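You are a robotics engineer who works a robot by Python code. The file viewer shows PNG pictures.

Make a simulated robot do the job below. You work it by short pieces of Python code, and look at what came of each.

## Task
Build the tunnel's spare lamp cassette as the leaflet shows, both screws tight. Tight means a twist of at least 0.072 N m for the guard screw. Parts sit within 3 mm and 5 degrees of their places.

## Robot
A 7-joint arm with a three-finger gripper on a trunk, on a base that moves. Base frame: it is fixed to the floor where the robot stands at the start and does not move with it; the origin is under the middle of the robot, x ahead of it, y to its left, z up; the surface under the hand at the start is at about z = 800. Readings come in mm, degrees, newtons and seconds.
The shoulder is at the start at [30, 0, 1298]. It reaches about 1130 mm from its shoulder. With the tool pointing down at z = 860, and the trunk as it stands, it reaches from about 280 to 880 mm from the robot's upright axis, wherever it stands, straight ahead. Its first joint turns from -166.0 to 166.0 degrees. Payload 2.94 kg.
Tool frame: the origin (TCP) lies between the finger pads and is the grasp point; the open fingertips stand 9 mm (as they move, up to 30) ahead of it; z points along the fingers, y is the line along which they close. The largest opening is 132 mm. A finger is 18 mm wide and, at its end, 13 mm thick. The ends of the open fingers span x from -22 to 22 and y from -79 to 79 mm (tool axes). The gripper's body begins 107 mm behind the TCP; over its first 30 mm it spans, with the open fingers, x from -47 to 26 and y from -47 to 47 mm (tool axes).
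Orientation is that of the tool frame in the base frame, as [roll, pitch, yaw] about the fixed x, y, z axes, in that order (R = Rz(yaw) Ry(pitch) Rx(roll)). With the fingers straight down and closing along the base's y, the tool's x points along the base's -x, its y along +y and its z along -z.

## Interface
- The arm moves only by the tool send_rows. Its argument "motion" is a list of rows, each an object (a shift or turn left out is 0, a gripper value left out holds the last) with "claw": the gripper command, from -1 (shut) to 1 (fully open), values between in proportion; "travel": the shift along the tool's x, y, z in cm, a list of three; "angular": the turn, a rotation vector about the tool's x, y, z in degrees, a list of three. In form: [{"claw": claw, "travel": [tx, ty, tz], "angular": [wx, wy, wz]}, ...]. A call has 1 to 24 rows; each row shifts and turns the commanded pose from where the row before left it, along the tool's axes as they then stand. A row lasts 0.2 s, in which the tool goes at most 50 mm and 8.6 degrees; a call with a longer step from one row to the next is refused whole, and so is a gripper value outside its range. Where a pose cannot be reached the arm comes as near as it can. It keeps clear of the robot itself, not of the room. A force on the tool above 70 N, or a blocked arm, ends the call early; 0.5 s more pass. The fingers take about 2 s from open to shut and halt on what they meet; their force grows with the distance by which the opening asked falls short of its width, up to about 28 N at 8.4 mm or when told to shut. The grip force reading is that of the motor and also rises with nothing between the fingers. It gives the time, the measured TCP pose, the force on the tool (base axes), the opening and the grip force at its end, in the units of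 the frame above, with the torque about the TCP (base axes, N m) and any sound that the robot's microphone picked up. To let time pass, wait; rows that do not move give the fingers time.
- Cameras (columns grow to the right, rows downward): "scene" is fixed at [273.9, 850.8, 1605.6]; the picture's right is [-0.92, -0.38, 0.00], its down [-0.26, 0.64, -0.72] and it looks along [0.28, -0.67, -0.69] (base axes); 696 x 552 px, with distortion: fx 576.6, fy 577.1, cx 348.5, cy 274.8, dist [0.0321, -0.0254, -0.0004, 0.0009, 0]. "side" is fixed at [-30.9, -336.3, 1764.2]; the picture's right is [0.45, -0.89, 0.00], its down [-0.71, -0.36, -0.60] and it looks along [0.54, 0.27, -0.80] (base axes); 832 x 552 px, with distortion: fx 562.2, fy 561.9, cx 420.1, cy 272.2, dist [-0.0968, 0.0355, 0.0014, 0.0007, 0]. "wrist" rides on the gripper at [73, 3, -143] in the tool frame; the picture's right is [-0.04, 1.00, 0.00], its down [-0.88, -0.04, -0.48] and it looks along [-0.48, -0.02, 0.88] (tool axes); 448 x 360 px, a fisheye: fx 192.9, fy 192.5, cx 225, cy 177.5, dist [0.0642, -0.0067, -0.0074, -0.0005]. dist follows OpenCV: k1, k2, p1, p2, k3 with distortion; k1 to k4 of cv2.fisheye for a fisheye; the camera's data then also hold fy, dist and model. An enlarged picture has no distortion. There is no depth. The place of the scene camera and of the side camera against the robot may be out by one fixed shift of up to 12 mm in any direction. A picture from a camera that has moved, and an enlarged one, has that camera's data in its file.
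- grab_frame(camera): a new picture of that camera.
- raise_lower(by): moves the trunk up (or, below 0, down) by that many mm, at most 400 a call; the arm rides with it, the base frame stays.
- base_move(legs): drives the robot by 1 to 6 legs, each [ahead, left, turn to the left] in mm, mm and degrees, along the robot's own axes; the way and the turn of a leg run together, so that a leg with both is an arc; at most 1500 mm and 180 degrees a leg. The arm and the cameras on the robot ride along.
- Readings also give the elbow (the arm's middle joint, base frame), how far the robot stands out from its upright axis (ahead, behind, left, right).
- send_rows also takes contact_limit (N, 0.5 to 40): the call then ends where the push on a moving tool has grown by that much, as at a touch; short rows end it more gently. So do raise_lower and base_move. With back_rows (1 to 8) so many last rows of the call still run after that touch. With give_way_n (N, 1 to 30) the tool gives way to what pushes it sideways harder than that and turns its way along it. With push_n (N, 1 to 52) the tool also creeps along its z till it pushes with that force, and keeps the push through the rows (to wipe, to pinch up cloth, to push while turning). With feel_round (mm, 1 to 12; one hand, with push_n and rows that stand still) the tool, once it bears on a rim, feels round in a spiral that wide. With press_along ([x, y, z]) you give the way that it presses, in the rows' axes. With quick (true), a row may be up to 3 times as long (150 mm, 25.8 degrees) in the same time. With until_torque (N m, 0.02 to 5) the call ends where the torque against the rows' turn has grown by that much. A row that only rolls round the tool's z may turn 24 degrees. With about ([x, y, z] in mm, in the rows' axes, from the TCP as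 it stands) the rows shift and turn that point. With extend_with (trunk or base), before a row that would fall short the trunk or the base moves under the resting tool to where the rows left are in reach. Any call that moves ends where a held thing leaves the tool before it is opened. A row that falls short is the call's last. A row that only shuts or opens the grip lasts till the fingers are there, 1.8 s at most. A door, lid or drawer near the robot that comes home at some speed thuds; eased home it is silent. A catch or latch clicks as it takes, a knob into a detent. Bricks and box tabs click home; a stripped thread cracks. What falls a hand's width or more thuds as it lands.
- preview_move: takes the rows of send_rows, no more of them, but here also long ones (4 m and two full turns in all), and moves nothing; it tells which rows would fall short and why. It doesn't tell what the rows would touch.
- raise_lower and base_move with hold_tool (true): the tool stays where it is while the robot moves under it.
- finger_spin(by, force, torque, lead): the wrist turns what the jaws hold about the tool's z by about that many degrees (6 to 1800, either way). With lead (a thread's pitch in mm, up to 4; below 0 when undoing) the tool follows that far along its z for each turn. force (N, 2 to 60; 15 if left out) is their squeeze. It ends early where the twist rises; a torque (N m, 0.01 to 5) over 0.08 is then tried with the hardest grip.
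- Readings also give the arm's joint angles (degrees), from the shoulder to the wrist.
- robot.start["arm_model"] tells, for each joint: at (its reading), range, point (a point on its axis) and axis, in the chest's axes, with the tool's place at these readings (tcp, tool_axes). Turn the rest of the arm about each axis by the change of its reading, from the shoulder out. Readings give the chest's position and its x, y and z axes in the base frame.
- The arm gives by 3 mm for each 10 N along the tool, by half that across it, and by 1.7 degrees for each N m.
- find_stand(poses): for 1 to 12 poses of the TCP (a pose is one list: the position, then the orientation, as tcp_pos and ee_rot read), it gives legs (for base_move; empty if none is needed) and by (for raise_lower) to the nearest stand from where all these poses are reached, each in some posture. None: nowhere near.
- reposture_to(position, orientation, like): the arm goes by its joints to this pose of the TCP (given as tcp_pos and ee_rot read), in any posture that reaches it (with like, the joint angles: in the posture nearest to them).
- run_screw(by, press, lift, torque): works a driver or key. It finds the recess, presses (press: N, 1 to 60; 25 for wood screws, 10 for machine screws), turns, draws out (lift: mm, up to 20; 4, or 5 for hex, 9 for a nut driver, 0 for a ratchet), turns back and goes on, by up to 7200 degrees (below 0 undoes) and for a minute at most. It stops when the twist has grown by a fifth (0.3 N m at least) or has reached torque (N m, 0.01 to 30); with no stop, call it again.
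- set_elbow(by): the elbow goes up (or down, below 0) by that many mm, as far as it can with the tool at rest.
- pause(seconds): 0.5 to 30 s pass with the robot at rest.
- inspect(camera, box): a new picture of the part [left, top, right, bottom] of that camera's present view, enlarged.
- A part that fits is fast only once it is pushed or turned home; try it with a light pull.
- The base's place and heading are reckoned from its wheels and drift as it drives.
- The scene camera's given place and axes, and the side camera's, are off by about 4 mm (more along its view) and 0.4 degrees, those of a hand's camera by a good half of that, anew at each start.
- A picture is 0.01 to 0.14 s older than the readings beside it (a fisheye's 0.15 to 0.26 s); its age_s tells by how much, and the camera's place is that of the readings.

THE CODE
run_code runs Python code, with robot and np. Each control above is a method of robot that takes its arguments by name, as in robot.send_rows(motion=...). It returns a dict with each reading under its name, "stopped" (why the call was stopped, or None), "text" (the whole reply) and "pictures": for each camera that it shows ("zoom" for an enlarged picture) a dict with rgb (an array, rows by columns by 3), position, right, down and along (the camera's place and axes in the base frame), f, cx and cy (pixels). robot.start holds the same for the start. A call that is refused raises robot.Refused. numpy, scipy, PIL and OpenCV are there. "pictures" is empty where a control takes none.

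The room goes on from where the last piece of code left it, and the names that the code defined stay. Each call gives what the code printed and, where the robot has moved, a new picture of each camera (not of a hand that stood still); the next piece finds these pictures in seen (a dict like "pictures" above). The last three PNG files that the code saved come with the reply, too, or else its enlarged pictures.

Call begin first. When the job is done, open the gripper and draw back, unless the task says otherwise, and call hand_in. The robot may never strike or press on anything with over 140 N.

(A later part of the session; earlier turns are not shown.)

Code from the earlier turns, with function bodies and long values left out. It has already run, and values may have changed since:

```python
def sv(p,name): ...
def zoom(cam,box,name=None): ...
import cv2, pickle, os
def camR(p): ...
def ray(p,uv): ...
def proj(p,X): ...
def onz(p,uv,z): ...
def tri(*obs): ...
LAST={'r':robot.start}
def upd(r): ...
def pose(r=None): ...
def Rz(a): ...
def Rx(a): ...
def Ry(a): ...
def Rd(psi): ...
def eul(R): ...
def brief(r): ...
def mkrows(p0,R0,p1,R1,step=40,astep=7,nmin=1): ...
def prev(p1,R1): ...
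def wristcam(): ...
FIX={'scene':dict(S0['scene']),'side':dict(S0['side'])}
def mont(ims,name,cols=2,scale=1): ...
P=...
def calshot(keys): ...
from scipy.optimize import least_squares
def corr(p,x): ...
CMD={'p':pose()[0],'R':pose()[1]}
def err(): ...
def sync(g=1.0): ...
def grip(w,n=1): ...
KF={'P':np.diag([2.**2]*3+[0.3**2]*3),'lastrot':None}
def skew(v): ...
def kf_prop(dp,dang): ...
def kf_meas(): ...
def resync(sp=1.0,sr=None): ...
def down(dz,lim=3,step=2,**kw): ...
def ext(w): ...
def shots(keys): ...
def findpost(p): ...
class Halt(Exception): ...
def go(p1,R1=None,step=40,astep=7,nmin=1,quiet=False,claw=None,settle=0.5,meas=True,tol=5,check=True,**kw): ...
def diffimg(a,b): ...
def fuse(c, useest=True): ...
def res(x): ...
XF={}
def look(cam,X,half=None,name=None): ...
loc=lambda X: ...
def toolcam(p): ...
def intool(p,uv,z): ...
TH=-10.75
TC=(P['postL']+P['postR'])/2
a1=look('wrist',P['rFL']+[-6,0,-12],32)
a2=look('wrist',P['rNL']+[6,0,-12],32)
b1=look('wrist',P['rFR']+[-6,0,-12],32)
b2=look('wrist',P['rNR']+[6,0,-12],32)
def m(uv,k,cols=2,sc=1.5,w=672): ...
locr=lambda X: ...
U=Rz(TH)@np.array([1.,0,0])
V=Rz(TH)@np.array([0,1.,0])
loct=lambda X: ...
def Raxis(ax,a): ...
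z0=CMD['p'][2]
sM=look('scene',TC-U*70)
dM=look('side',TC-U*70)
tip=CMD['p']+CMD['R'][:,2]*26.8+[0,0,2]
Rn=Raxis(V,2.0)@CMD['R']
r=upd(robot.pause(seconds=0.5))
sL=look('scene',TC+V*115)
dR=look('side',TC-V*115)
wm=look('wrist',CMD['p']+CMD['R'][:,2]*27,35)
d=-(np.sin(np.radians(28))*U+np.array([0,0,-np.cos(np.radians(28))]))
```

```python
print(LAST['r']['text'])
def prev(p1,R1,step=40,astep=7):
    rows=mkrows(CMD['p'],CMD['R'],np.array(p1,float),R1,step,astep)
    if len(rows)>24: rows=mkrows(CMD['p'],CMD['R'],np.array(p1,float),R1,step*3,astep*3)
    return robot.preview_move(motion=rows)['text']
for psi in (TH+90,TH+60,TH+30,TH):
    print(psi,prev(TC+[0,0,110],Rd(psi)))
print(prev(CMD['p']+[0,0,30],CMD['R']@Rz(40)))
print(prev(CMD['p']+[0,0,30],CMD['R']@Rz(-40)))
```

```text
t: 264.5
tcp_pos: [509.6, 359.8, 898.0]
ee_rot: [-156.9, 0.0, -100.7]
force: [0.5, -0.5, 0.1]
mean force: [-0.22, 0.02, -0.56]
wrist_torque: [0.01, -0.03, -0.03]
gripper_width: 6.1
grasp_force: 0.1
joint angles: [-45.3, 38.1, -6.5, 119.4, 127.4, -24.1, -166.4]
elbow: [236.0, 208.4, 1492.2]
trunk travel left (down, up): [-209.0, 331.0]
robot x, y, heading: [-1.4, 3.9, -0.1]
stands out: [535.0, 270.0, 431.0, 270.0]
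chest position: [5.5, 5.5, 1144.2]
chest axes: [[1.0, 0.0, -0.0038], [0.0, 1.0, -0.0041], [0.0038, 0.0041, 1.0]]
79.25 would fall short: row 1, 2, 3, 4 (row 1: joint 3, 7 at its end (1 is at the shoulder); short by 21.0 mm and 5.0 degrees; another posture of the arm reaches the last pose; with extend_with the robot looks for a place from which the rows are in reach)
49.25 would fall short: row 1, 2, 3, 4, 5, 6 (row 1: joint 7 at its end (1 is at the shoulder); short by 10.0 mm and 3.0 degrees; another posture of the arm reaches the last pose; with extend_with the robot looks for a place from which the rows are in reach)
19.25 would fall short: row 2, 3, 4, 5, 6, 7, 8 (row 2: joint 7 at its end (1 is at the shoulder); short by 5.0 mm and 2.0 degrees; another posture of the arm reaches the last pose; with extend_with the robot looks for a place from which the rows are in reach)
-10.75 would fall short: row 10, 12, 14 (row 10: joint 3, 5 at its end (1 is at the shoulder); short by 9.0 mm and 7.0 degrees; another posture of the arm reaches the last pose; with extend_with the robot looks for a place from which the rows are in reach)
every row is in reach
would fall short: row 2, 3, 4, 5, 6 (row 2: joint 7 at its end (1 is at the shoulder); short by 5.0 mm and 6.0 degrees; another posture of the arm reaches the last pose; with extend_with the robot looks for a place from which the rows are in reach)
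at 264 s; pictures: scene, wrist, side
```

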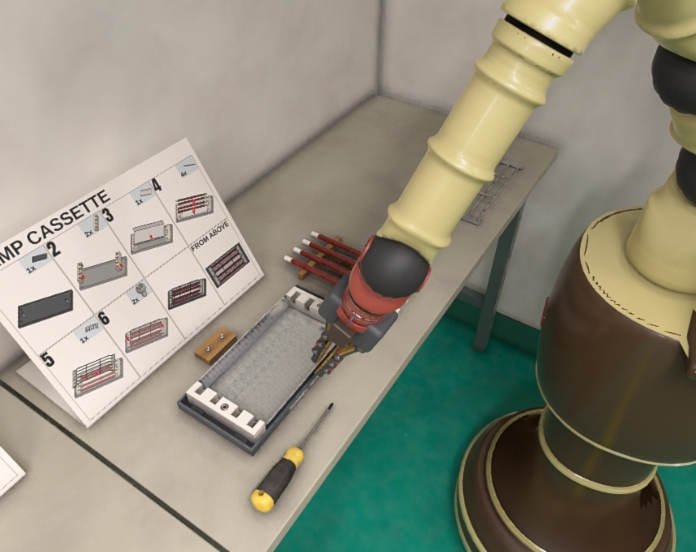

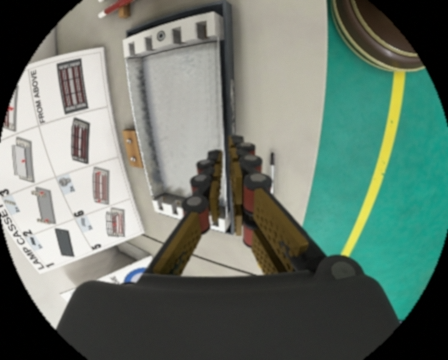

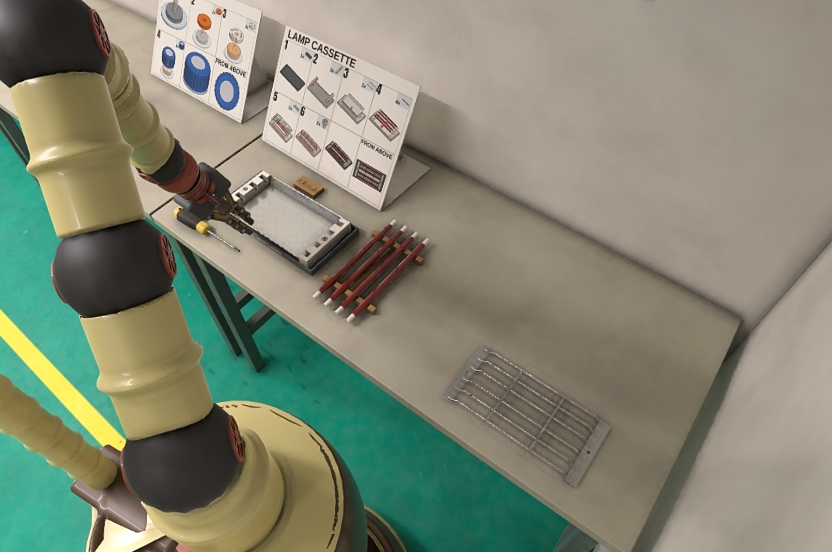

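```python
go(CMD['p']+[0,-20,120],CMD['R']@Rz(30))
def repost(p,R,like):
    r=upd(robot.reposture_to(position=[float(x) for x in p],orientation=[float(x) for x in eul(R)],like=like)); brief(r); print(r['joint angles'])
    r=upd(robot.pause(seconds=0.5))
    CMD['p']=np.array(p,float); CMD['R']=R.copy(); print('err',*err())
    if np.linalg.norm(err()[0])>4 or np.linalg.norm(err()[1])>1: resync(0.9,0.2)
    else: KF['P']=np.diag([1.5**2]*3+[0.3**2]*3); kf_meas()
repost([540,300,1020],Rd(TH+90),[-29,25,22,80,0,50,-50])
```

```text
est [ 509.06  339.09 1018.43] err [-2.22  0.76 -0.18] [-0.18  0.07 -0.1 ] F [0.21, -0.1, -0.36] w 6.1 g 0.1
t 271.1 p [539.9, 298.9, 1020.0] rot [-180.0, 0.1, -100.4] F [-0.3, -0.2, 0.1] T [-0.01, -0.04, 0.01] w 6.1 g 0.1 stop None
[-30.3, 31.9, -12.3, 108.1, 0.1, 52.0, -49.3]
err [-0.2 -0.7 -0.1] [ 0.1  -0.02  0.35]
at 272 s; pictures: scene, wrist, side
```

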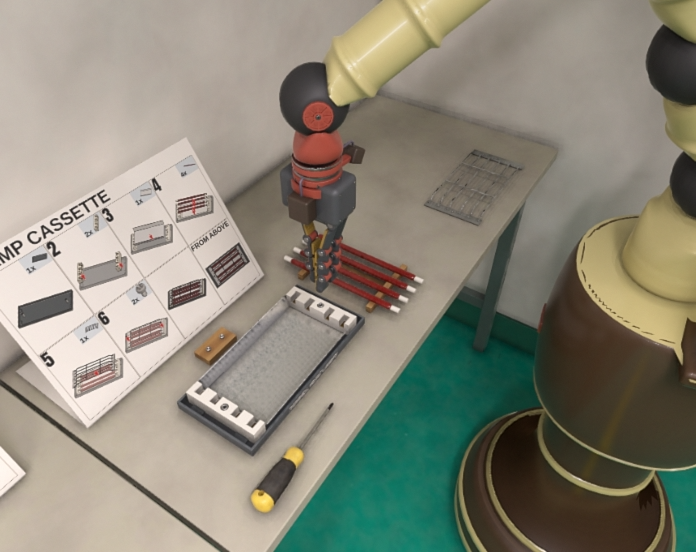

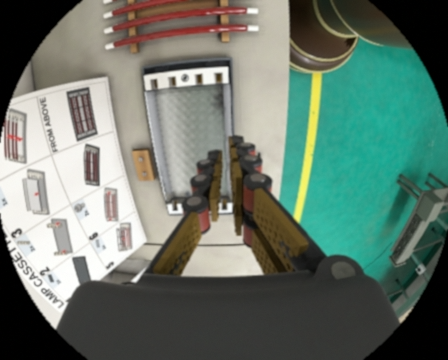

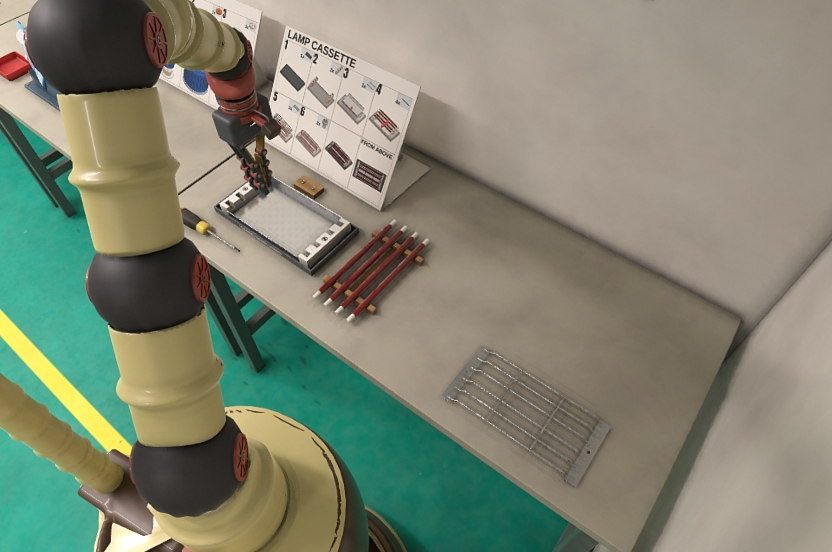

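```python
go(TC+V*(-30)+[0,0,70],Rd(TH+90),claw=1)
a1=look('wrist',TC-V*117+U*62,32); a2=look('wrist',TC-V*117-U*62,32); a3=look('wrist',P['postR'],32)
go(TC+V*(170)+[0,0,70],Rd(TH+90))
b1=look('wrist',TC+V*117+U*62,32); b2=look('wrist',TC+V*117-U*62,32); b3=look('wrist',P['postL'],32)
mont([a1,a3,a2,b1,b3,b2],'a.png',3,1.0)
```

```text
est [605.56 309.93 904.48] err [ 0.29 -0.02  0.98] [-0.1   0.02 -0.15] F [0.22, 0.01, -0.4] w 131.2 g 0.0
est [642.95 507.06 903.15] err [ 0.59  1.39 -1.82] [-0.1   0.02 -0.15] F [-0.37, -0.48, 0.17] w 131.2 g 0.0
at 276 s; pictures: scene, wrist, side, a.png
```

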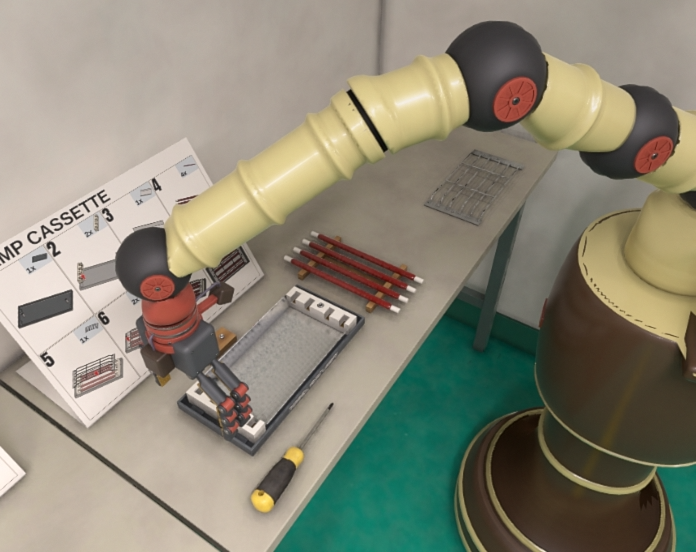

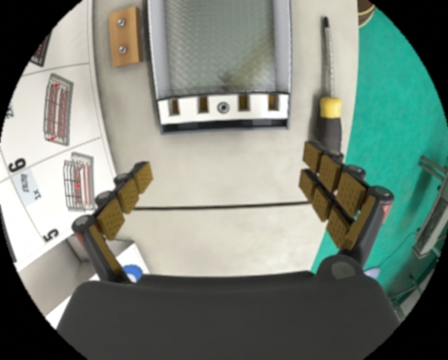

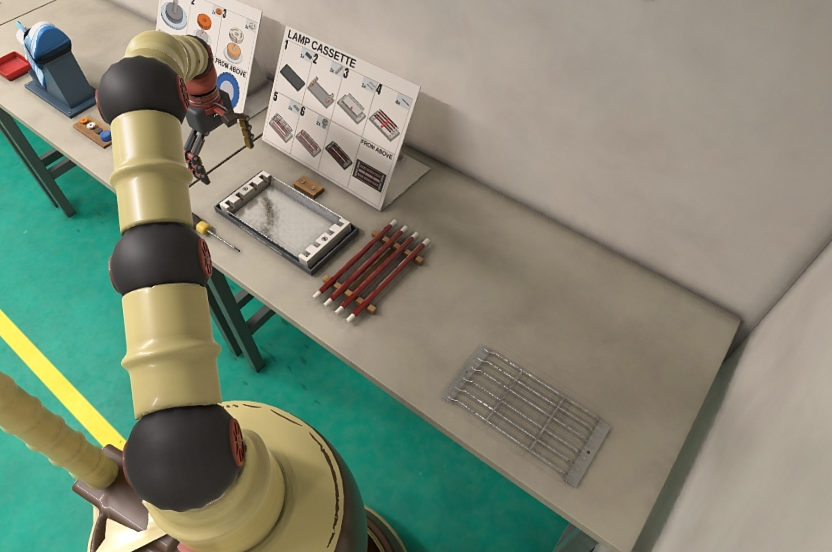

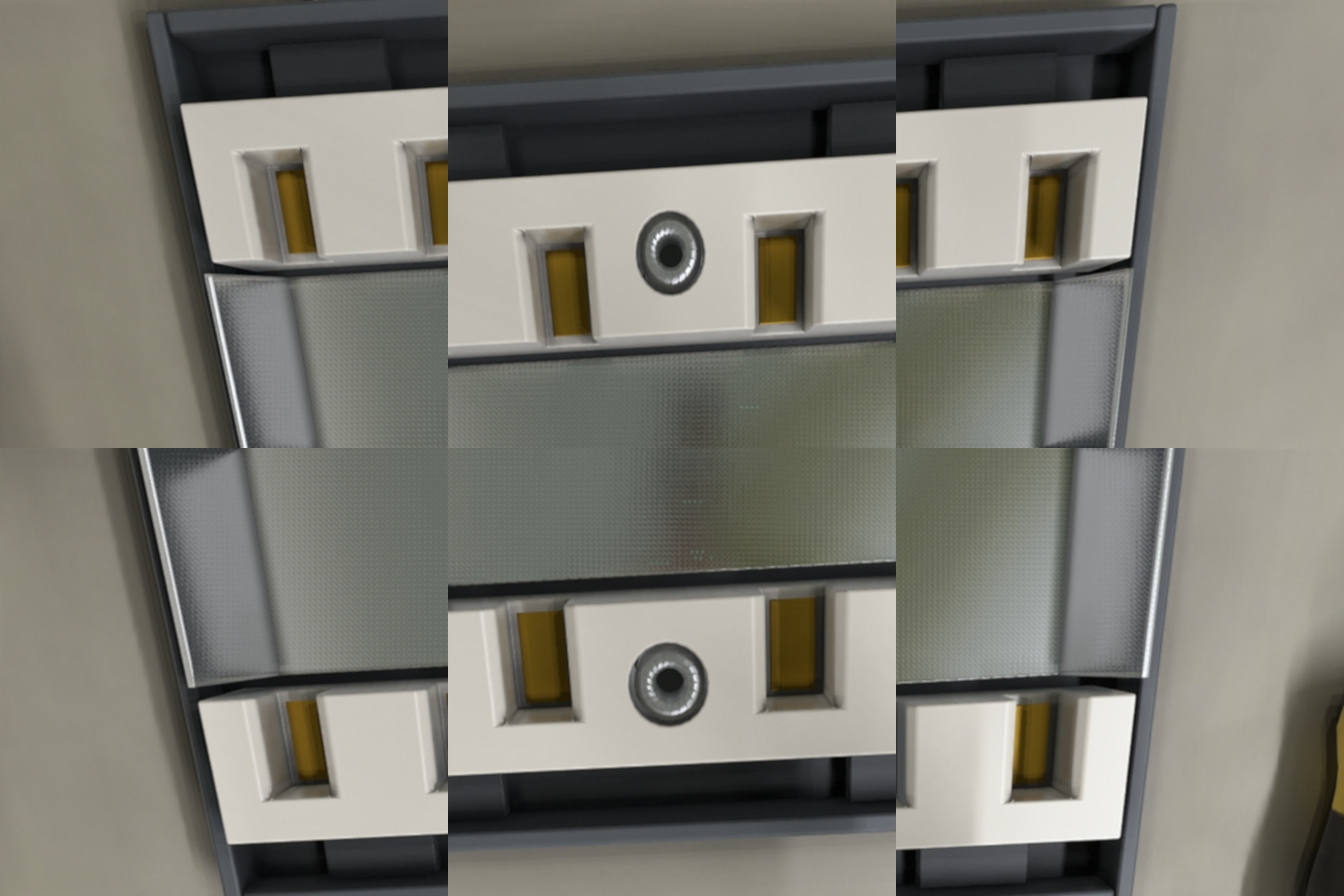

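```python
def m3(uv,k): return m(uv,k,3,1.0,448)
pr=loct(onz(a3,m3((670,253),1),834)); pl=loct(onz(b3,m3((669,683),4),834)); print('posts',pr,pl)
c=[loct(onz(a1,m3((208,275),0),830))-pr,loct(onz(a2,m3((1128,269),2),830))-pr,loct(onz(b1,m3((191,686),3),830))-pl,loct(onz(b2,m3((1145,677),5),830))-pl]
print('refl corners rel posts',c)
print('holderR',[loct(onz(p,m3(uv,k),834))-pr for p,uv,k in [(a1,(181,104),0),(a1,(214,262),0),(a2,(1147,97),2),(a2,(1131,257),2)]])
print('notchR',[loct(onz(p,m3(uv,k),834))-pr for p,uv,k in [(a1,(233,151),0),(a1,(312,147),0),(a3,(514,230),1),(a3,(595,225),1),(a3,(744,214),1),(a3,(826,210),1),(a2,(1022,154),2),(a2,(1101,150),2)]])
print('holderL',[loct(onz(p,m3(uv,k),834))-pl for p,uv,k in [(b1,(199,701),3),(b1,(228,843),3),(b2,(1135,692),5),(b2,(1120,838),5)]])
print('notchL',[loct(onz(p,m3(uv,k),834))-pl for p,uv,k in [(b1,(261,801),3),(b1,(336,797),3),(b3,(498,727),4),(b3,(583,722),4),(b3,(756,714),4),(b3,(840,709),4),(b2,(1005,803),5),(b2,(1081,799),5)]])
LC=(P['l1F']+P['l1N']+P['l4F']+P['l4N'])/4; print(LC)
go([LC[0]+60,LC[1]-11,920],Rd(TH))
l0=look('wrist',LC,120); l1=look('wrist',(P['l1N']+P['l4N'])/2,60); l2=look('wrist',(P['l1F']+P['l4F'])/2,45)
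mont([l1,l2],'a.png',2,1.5)
```

```text
posts [   0.42 -129.74  834.  ] [  0.85 129.54 834.  ]
refl corners rel posts [array([72.78, 15.12, -4.  ]), array([-70.86,  14.48,  -4.  ]), array([ 72.68, -14.98,  -4.  ]), array([-72.68, -15.52,  -4.  ])]
holderR [array([ 69.79, -12.65,   0.  ]), array([69.57, 13.19,  0.  ]), array([-69.59, -13.06,   0.  ]), array([-69.95,  12.7 ,   0.  ])]
notchR [array([61.45, -4.96,  0.  ]), array([45.84, -4.87,  0.  ]), array([29.52, -4.94,  0.  ]), array([14.01, -4.98,  0.  ]), array([-14.33,  -5.34,   0.  ]), array([-29.8 ,  -5.22,   0.  ]), array([-46.19,  -5.39,   0.  ]), array([-61.69,  -5.3 ,   0.  ])]
holderL [array([ 70.34, -12.62,   0.  ]), array([70.37, 13.33,  0.  ]), array([-69.85, -13.31,   0.  ]), array([-70.11,  12.96,   0.  ])]
notchL [array([62.28,  5.68,  0.  ]), array([47.6 ,  5.59,  0.  ]), array([29.47,  5.77,  0.  ]), array([14.92,  5.6 ,  0.  ]), array([-14.49,   5.62,   0.  ]), array([-28.69,   5.44,   0.  ]), array([-46.96,   5.32,   0.  ]), array([-61.68,   5.24,   0.  ])]
[574.57  85.6  817.84]
est [632.87  72.97 920.95] err [-2.37 -2.5   1.2 ] [-0.29  0.06 -0.15] F [-0.01, -0.12, 0.08] w 131.2 g 0.2
at 280 s; pictures: scene, wrist, side, a.png
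```

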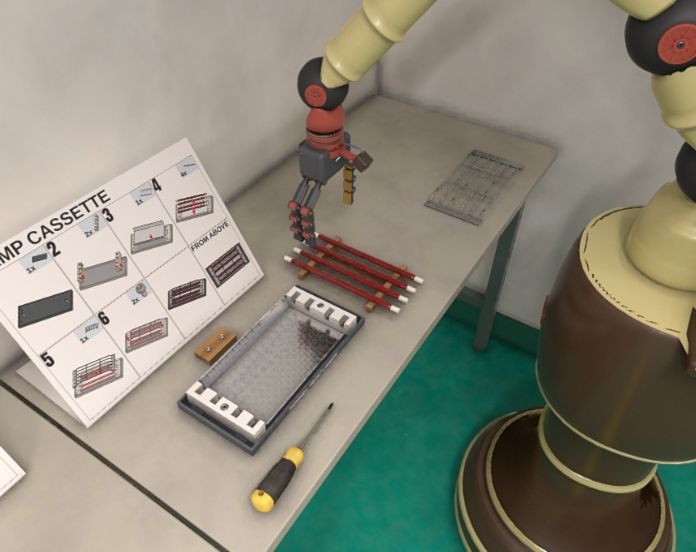

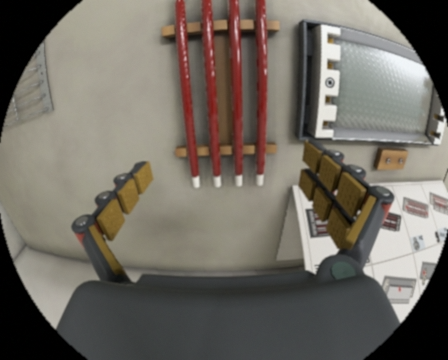

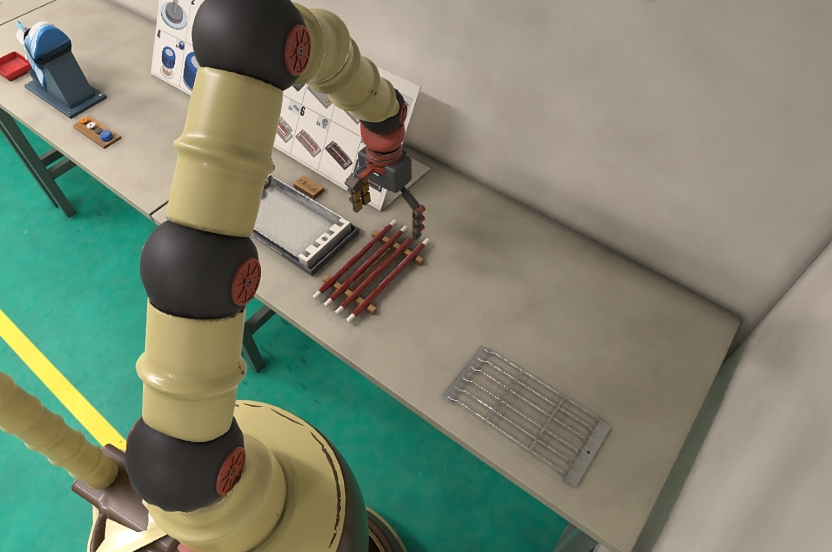

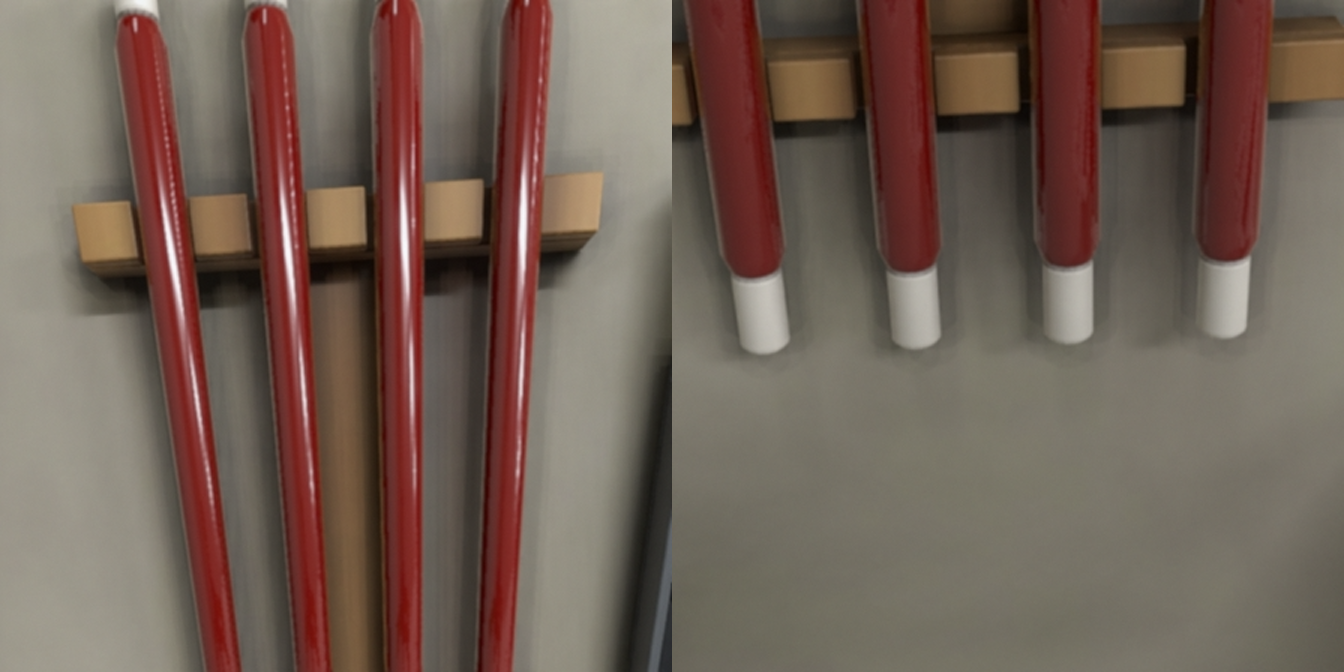

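```python
print('leaflet corner',onz(corr(FIX['side'],XF['side']),(383,209),801),onz(corr(FIX['side'],XF['side']),(262,138),801))
LN=(P['l1N']+P['l4N'])/2; LF=(P['l1F']+P['l4F'])/2
go(LF+U*(-0)+[0,0,80],Rd(TH+90),claw=0)
go(LF+V*73+[0,0,90]-U*15,Rd(TH+90))
f1=look('wrist',LF,55)
go(LN+V*73+[0,0,90]+U*15,Rd(TH+90))
n1=look('wrist',LN,55)
mont([f1,n1],'a.png',2,1.5)
```

```text
leaflet corner [747.42 156.87 801.  ] [835.98 574.97 801.  ]
est [706.06  61.04 897.83] err [0.65 0.68 1.32] [ 0.    0.   -0.05] F [-0.03, -0.26, -0.25] w 65.6 g 0.2
est [705.17 135.22 907.87] err [ 1.57 -0.04  2.02] [-0.   -0.   -0.05] F [0.29, 0.04, -0.26] w 65.6 g 0.1
est [472.05 179.57 907.45] err [ 0.76  0.4  -2.29] [0.   0.   0.05] F [0.17, 0.29, 0.14] w 65.6 g 0.0
at 287 s; pictures: scene, wrist, side, a.png
```

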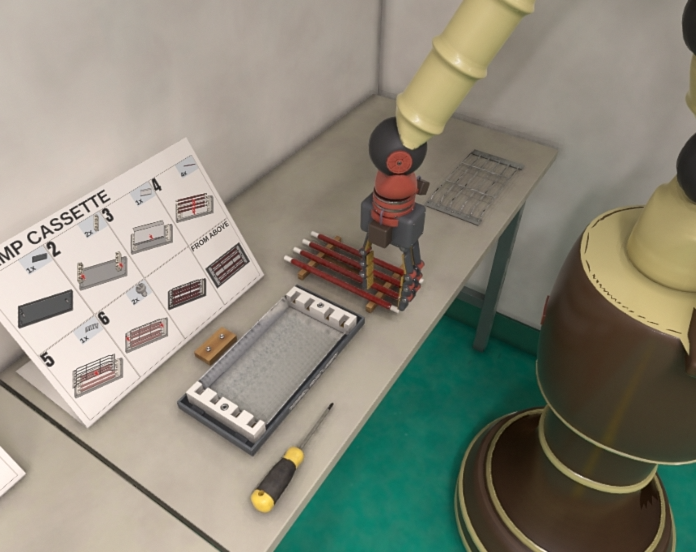

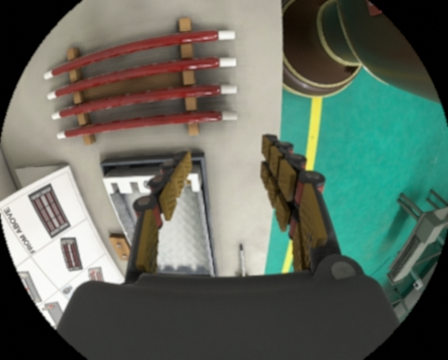

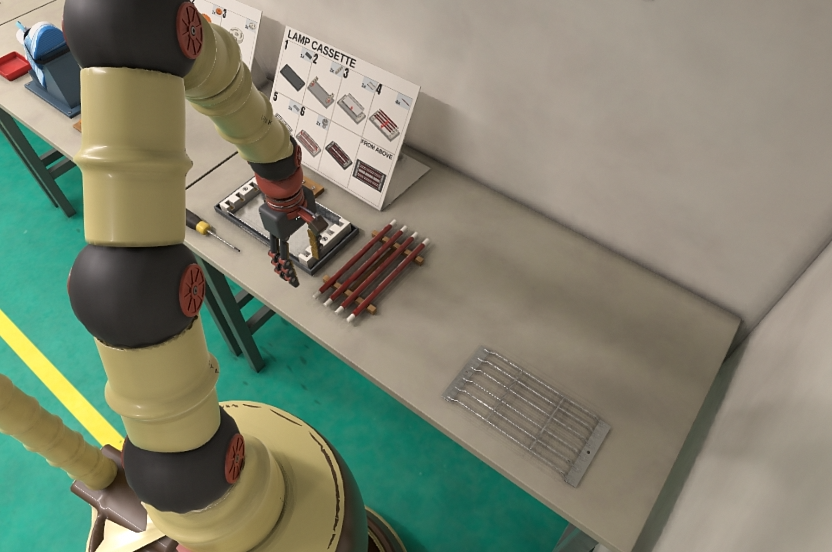

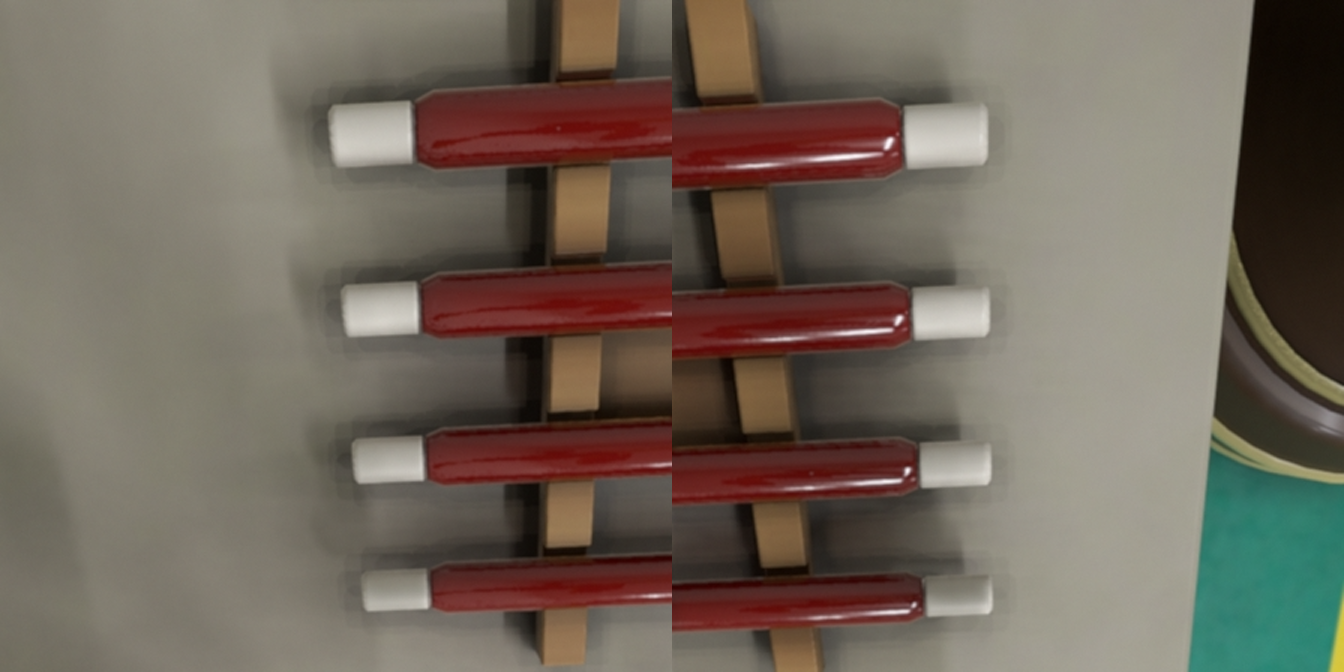

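```python
fe=[(330,136),(342,311),(352,461),(362,592)]; ne=[(988,133),(990,311),(991,464),(992,594)]
for k,uv in enumerate([(765,343),(917,339),(1070,334),(1223,329)]):
    print(tri((f1,m(fe[k],0)),(l2,m(uv,1))))
LAMP=[]
for a,b in zip(fe,ne):
    A=onz(f1,m(a,0),818); B=onz(n1,m(b,1),818); d=A-B
    LAMP.append(((A+B)/2,np.degrees(np.arctan2(d[1],d[0])))); print(A,B,LAMP[-1],np.linalg.norm(d))
print('cap dia',np.linalg.norm(onz(n1,m((950,442),1),818)-onz(n1,m((950,487),1),818)),'tube',np.linalg.norm(onz(n1,m((850,439),1),818)-onz(n1,m((850,497),1),818)),'caplen',np.linalg.norm(onz(n1,m((920,465),1),818)-onz(n1,m((991,464),1),818)))
print('fixed',(P['l1F']+P['l1N'])/2,(P['l4F']+P['l4N'])/2)
```

```text
(array([697.13,  13.07, 819.12]), [0.06, 0.06])
(array([703.05,  43.52, 819.48]), [0.14, 0.14])
(array([709.06,  73.88, 819.24]), [0.28, 0.28])
(array([714.71, 104.28, 819.61]), [0.21, 0.21])
[697.16  12.74 818.  ] [434.25  62.94 818.  ] (array([565.71,  37.84, 818.  ]), np.float64(-10.809906959441346)) 267.6593924798857
[703.11  43.22 818.  ] [440.09  93.62 818.  ] (array([571.6 ,  68.42, 818.  ]), np.float64(-10.847480802236856)) 267.8032512250289
[709.12  73.64 818.  ] [446.13 124.38 818.  ] (array([577.62,  99.01, 818.  ]), np.float64(-10.921307448913982)) 267.84173219618265
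[714.84 104.33 818.  ] [452.01 154.55 818.  ] (array([583.42, 129.44, 818.  ]), np.float64(-10.816864284998786)) 267.58858265497474
cap dia 9.937250689182367 tube 12.875916811375722 caplen 17.409438530805367
fixed [583.31 131.13 817.93] [565.82  40.07 817.74]
at 287 s; pictures: none, as the robot has not moved
```

```python
ZL=818.8
def redline(p,z,xr=(30,110),ymax=12):
    # centre line of the red tube near the tool's y=0, in the tool frame, at tool depth z
    im=p['rgb'].astype(int); msk=((im[...,0]-im[...,1]>25)&(im[...,0]>1.5*im[...,1])).astype(np.uint8)
    msk=cv2.morphologyEx(msk,cv2.MORPH_CLOSE,np.ones((1,15),np.uint8))
    tc=toolcam(p); pts=[]
    for x in np.arange(xr[0],xr[1],4.):
        u,v=proj(tc,[x,0,z]); u=int(round(u)); v=int(round(v))
        if not(0<=v<448 and 0<=u<448) or not msk[v,u]: continue
        a=u;b=u
        while a>0 and msk[v,a-1]: a-=1
        while b<447 and msk[v,b+1]: b+=1
        A=onz(tc,(a-.5,v),z);B=onz(tc,(b+.5,v),z); pts.append(np.r_[(A+B)[:2]/2,np.linalg.norm(A-B)])
    pts=np.array(pts); pts=pts[np.abs(pts[:,2]-np.median(pts[:,2]))<0.8]
    k,c=np.polyfit(pts[:,0],pts[:,1],1); return c,np.degrees(np.arctan(k)),np.median(pts[:,2]),len(pts)
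def over_lamp(i):
    c,ps=LAMP[i]
    go([c[0],c[1]+0.8,max(CMD['p'][2],885)],Rd(-10.85),claw=18/66-1)
    go([c[0],c[1]+0.8,858],step=10)
    p=look('wrist',CMD['p']+CMD['R']@np.array([75,0,858-ZL]),62)
    o=redline(p,CMD['p'][2]-ZL); print('line',o); return p,o
p,o=over_lamp(3)
e=look('wrist',CMD['p']+CMD['R']@np.array([125,0,858-ZL]),32)
mont([p,e],'a.png',2,1.5); print(proj(toolcam(e),[134,0,CMD['p'][2]-ZL])*1.5)
```

```text
est [583.37 130.51 907.14] err [-0.12  0.66 -0.75] [ 0.04  0.2  -0.05] F [0.02, -0.28, 0.27] w 17.5 g 0.0
est [584.09 130.17 858.09] err [ 2.18 -0.24  0.3 ] [ 0.03  0.15 -0.04] F [-0.15, -0.45, -0.07] w 17.5 g 0.2
line (np.float64(-0.5545162148667669), np.float64(0.3247443460970625), np.float64(12.00780764050032), 18)
[338.91 151.2 ]
at 292 s; pictures: scene, wrist, side, a.png
```

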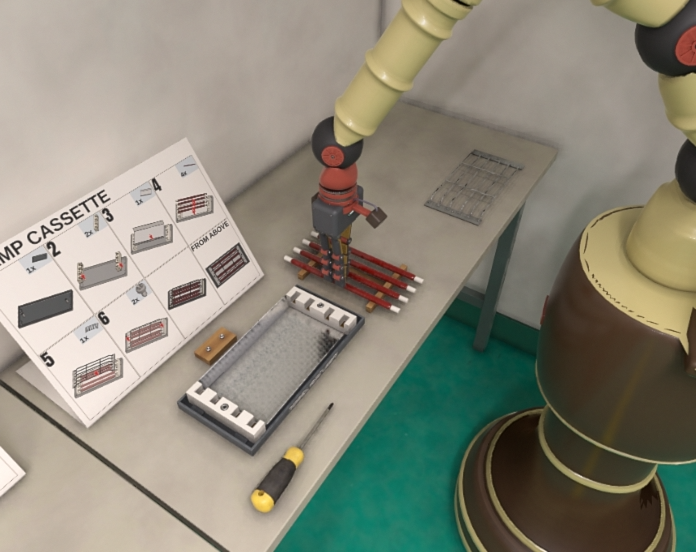

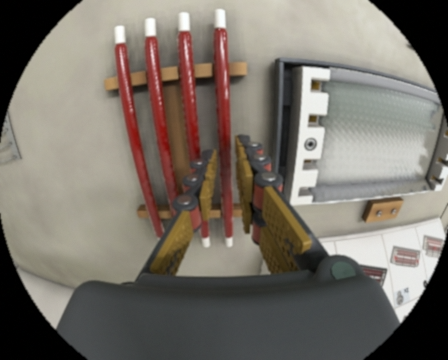

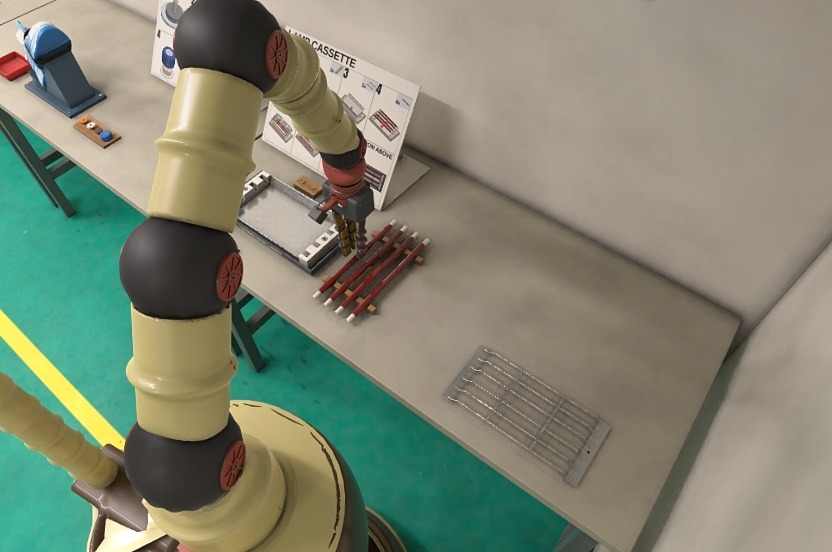

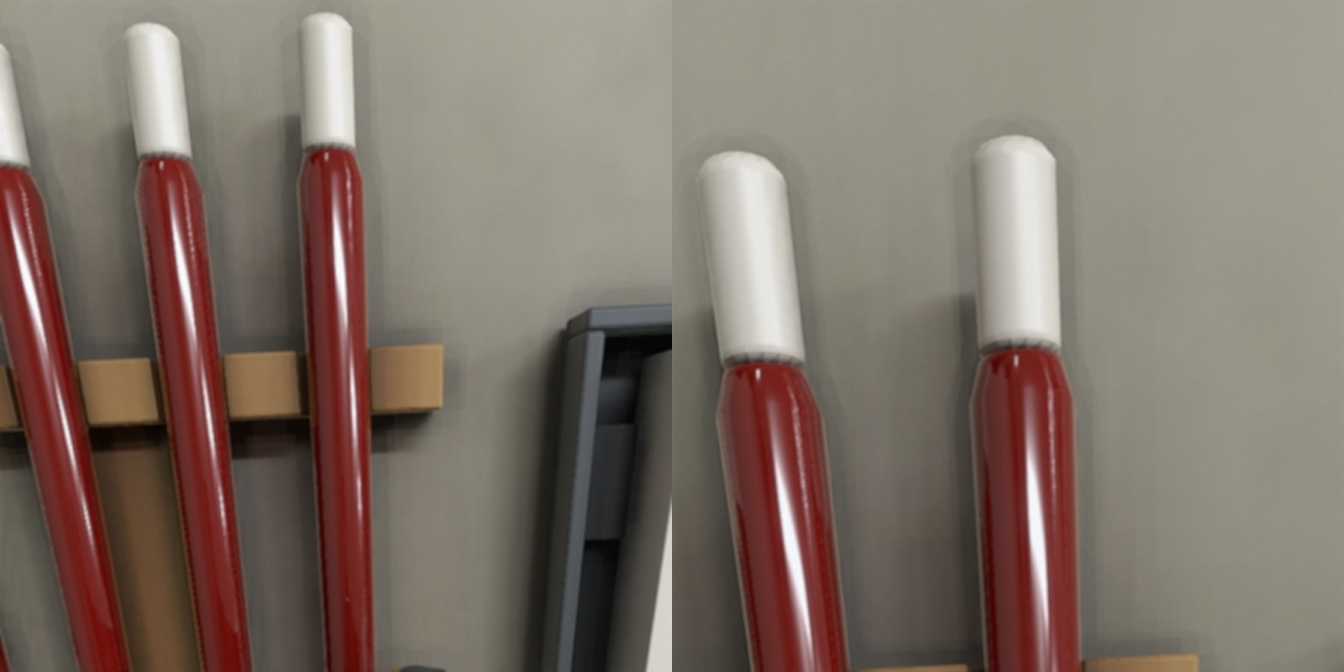

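```python
def take_lamp(o):
    go(CMD['p']+CMD['R'][:,1]*(o[0]-0.4),quiet=True,meas=False)
    r=go([CMD['p'][0],CMD['p'][1],843.0],step=2.5,contact_limit=3)
    if r['stopped']: raise Halt('touch')
    r=grip(9); r=upd(robot.pause(seconds=0.5)); brief(r)
    if not 10.5<r['gripper_width']<14.5: raise Halt('width')
    zt=CMD['p'][2]-ZL
    go(CMD['p']+[0,0,10],step=2.5)
    go(CMD['p']+[0,0,50],step=12)
    return zt
def lamp_pose(u,z,tilt,zt,v=0):
    R=Raxis(V,tilt)@Rd(TH+90); c=TC+U*u+V*v; c[2]=z
    return c-R[:,2]*zt,R
zt=take_lamp(o)
go(*lamp_pose(0,880,0,zt),step=25,astep=5)
go(*lamp_pose(54,865,-35,zt),step=15,astep=4)
print(LAST['r']['joint angles'])
go(*lamp_pose(54,844,-35,zt),step=5,contact_limit=3)
def lampviews(u,z=838):
    A=TC+U*u+V*125; B=TC+U*u-V*125; A[2]=B[2]=z
    ims=[look('scene',A),look('scene',B),look('side',A),look('side',B)]
    cr=[]
    for i,X in zip(ims,[A,B,A,B]):
        uu,vv=proj(i,X); x0=int(np.clip(uu-112,0,i['rgb'].shape[1]-224)); y0=int(np.clip(vv-112,0,i['rgb'].shape[0]-224))
        j=dict(i); j['rgb']=i['rgb'][y0:y0+224,x0:x0+224]; j['cx']=i['cx']-x0; j['cy']=i['cy']-y0; cr.append(j)
    mont(cr,'a.png',2,2.5); w=look('wrist',B,32); mont([w],'b.png',1,1.5)
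    return cr,w
cr,w=lampviews(54)
```

```text
est [583.48 129.15 843.12] err [-1.81 -0.33  0.5 ] [ 0.03  0.16 -0.04] F [0.17, 0.5, 0.24] w 17.5 g 0.0
t 296.2 p [582.3, 128.9, 843.0] rot [180.0, 0.1, 169.2] F [-0.4, 0.1, 0.1] T [0.02, 0.03, -0.03] w 12.7 g 9.5 stop None
    mean force: [-0.05, 0.03, 0.19] | joints allow a turn about the tool's z of: [150.0, -190.0]
t 296.7 p [583.1, 129.8, 842.9] rot [180.0, 0.0, 169.2] F [-1.0, 0.3, -0.1] T [0.02, 0.04, -0.02] w 12.7 g 9.6 stop None
    mean force: [-0.14, -0.12, 0.32]
est [583.16 129.29 853.08] err [-1.68  0.75 -0.22] [-0.02 -0.14  0.06] F [0.35, 0.25, -0.17] w 12.7 g 9.3
est [583.05 129.26 903.27] err [-0.56 -0.19  1.12] [-0.04 -0.22  0.05] F [0.14, 0.15, -0.23] w 12.7 g 10.1
est [612.19 339.36 903.94] err [ 2.7  -0.29 -1.02] [ 0.2  -0.04 -0.15] F [-0.15, -0.22, -0.29] w 12.7 g 10.2
est [650.19 332.39 885.67] err [-0.45  1.18  2.38] [0.04 0.2  0.05] F [-0.05, 0.42, -0.63] w 12.7 g 10.1
[-37.5, 31.3, 25.9, 89.9, -74.0, 26.3, 24.9]
est [649.9  332.04 863.69] err [-1.85  0.08 -0.92] [0.04 0.2  0.05] F [-0.17, 0.03, -0.24] w 12.7 g 10.5
at 310 s; pictures: scene, wrist, side, a.png, b.png
```

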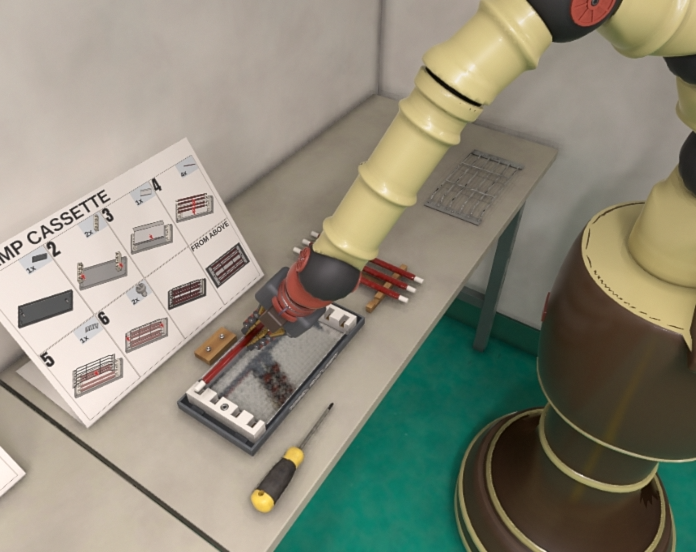

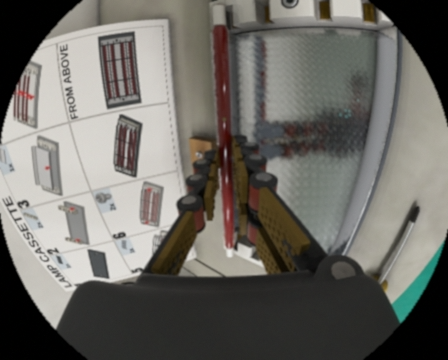

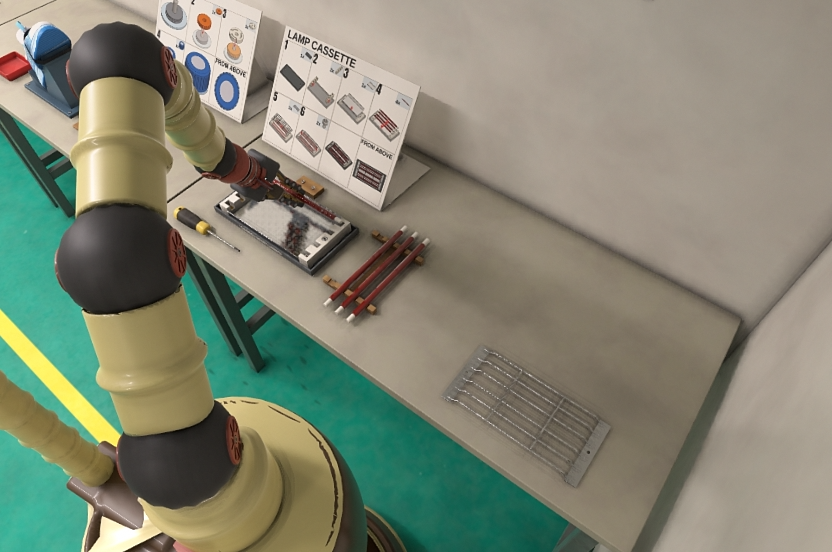

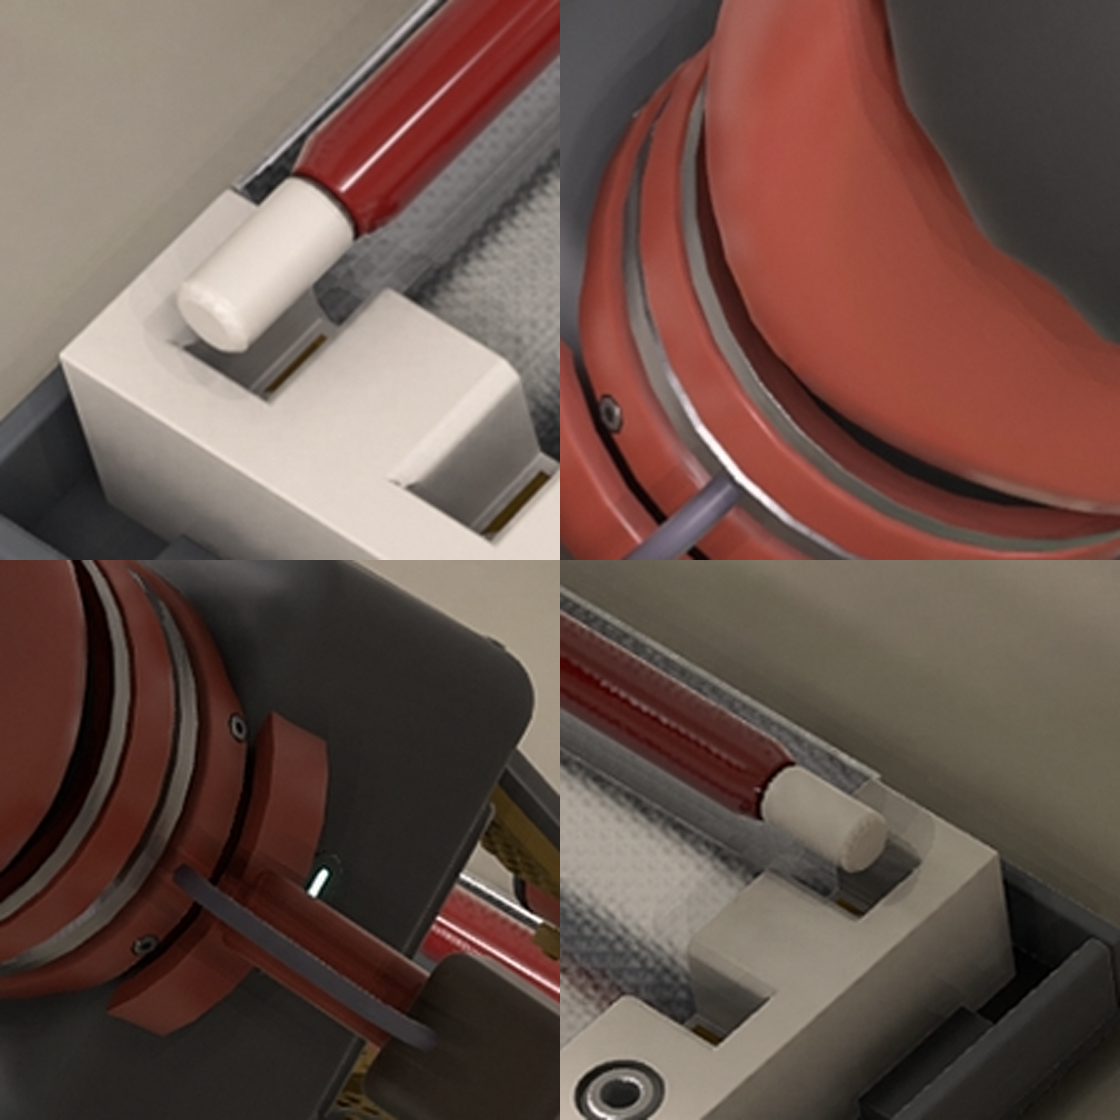

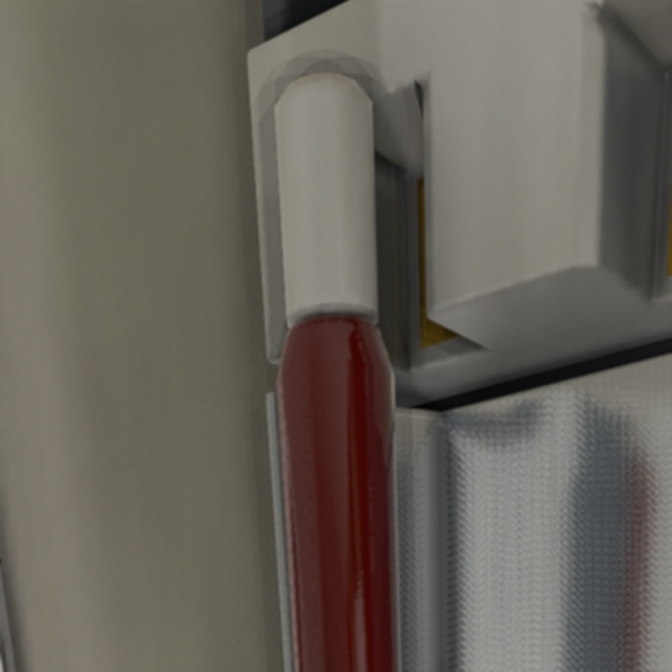

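```python
def mc(uv,k): return m(uv,k,2,2.5,560)+0.2-0.5
def W(u,v,z): X=TC+U*u+V*v; X[2]=z; return X
def fitlamp(obs):
    def f(x):
        o=[]
        for k,uv in obs:
            sgn=1 if k in(0,2) else -1
            X=W(x[0]+sgn*x[3],x[1]+sgn*133.85,x[2]+sgn*x[4]); oo,d=ray(cr[k],mc(uv,k)); e=X-oo; o+=list((e-d*(e@d))/0.25)
        return np.r_[o,x[3]/0.5,x[4]/0.5]
    s=least_squares(f,[0,0,840,0,0]); print('lamp u,v,z,du,dz',s.x,s.fun*0.25); return s.x
x=fitlamp([(0,(212,319)),(3,(863,843))])
print('ref: holder corners',loct(onz(cr[0],mc((61,355),0),834)),loct(onz(cr[3],mc((997,849),3),834)),'post',loct(onz(cr[3],mc((621,1094),3),834)))
print('notch ends',loct(onz(cr[0],mc((270,405),0),834)),loct(onz(cr[3],mc((858,924),3),834)))
print('by tool',loct(CMD['p']+CMD['R']@np.array([0,0.4,zt])))
```

```text
lamp u,v,z,du,dz [ 52.3    1.6  844.64   0.28   0.17] [-0.03  0.01 -0.02  0.03 -0.01  0.02  0.14  0.09]
ref: holder corners [ 69.8 143.2 834. ] [  69.56 -141.89  834.  ] post [  -0.19 -129.76  834.  ]
notch ends [ 46.7  135.63 834.  ] [  45.71 -135.25  834.  ]
by tool [ 53.22  -0.06 843.54]
at 310 s; pictures: none, as the robot has not moved
```

```python
go(CMD['p']+U*1.5-V*1.3+[0,0,-3],meas=False)
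z0=CMD['p'][2]
r=down(20,2,1.0); r=upd(robot.pause(seconds=0.5)); brief(r); print('lowered',z0-CMD['p'][2])
cr,w=lampviews(54,832)
wm=look('wrist',CMD['p']+CMD['R'][:,2]*25,35); mont([w,wm],'b.png',2,1.5)
```

```text
est [651.13 330.48 860.69] err [-0.93  0.82  0.51] [0.04 0.19 0.04] F [-0.15, -0.11, -0.03] w 12.7 g 9.8
t 315.6 p [650.9, 330.8, 843.2] rot [-145.3, -0.1, -100.8] F [-0.9, 0.1, 0.0] T [-0.07, 0.01, -0.02] w 12.7 g 10.0 stop stopped in row 20: the force on the tool changed by as much as was asked; the commanded pose now lies on the row's line, as far along as the tool got
    joints allow a turn about the tool's z of: [180.0, -210.0] | stopped in row 20: the force on the tool changed by as much as was asked; the commanded pose now lies on the row's line, as far along as the tool got
t 316.1 p [650.9, 330.7, 843.3] rot [-145.3, -0.1, -100.8] F [0.4, 0.3, -0.2] T [-0.07, 0.0, -0.03] w 12.7 g 10.3 stop None
    mean force: [-0.32, 0.01, 0.55]
lowered 17.492358629745127
at 316 s; pictures: scene, wrist, side, a.png, b.png
```

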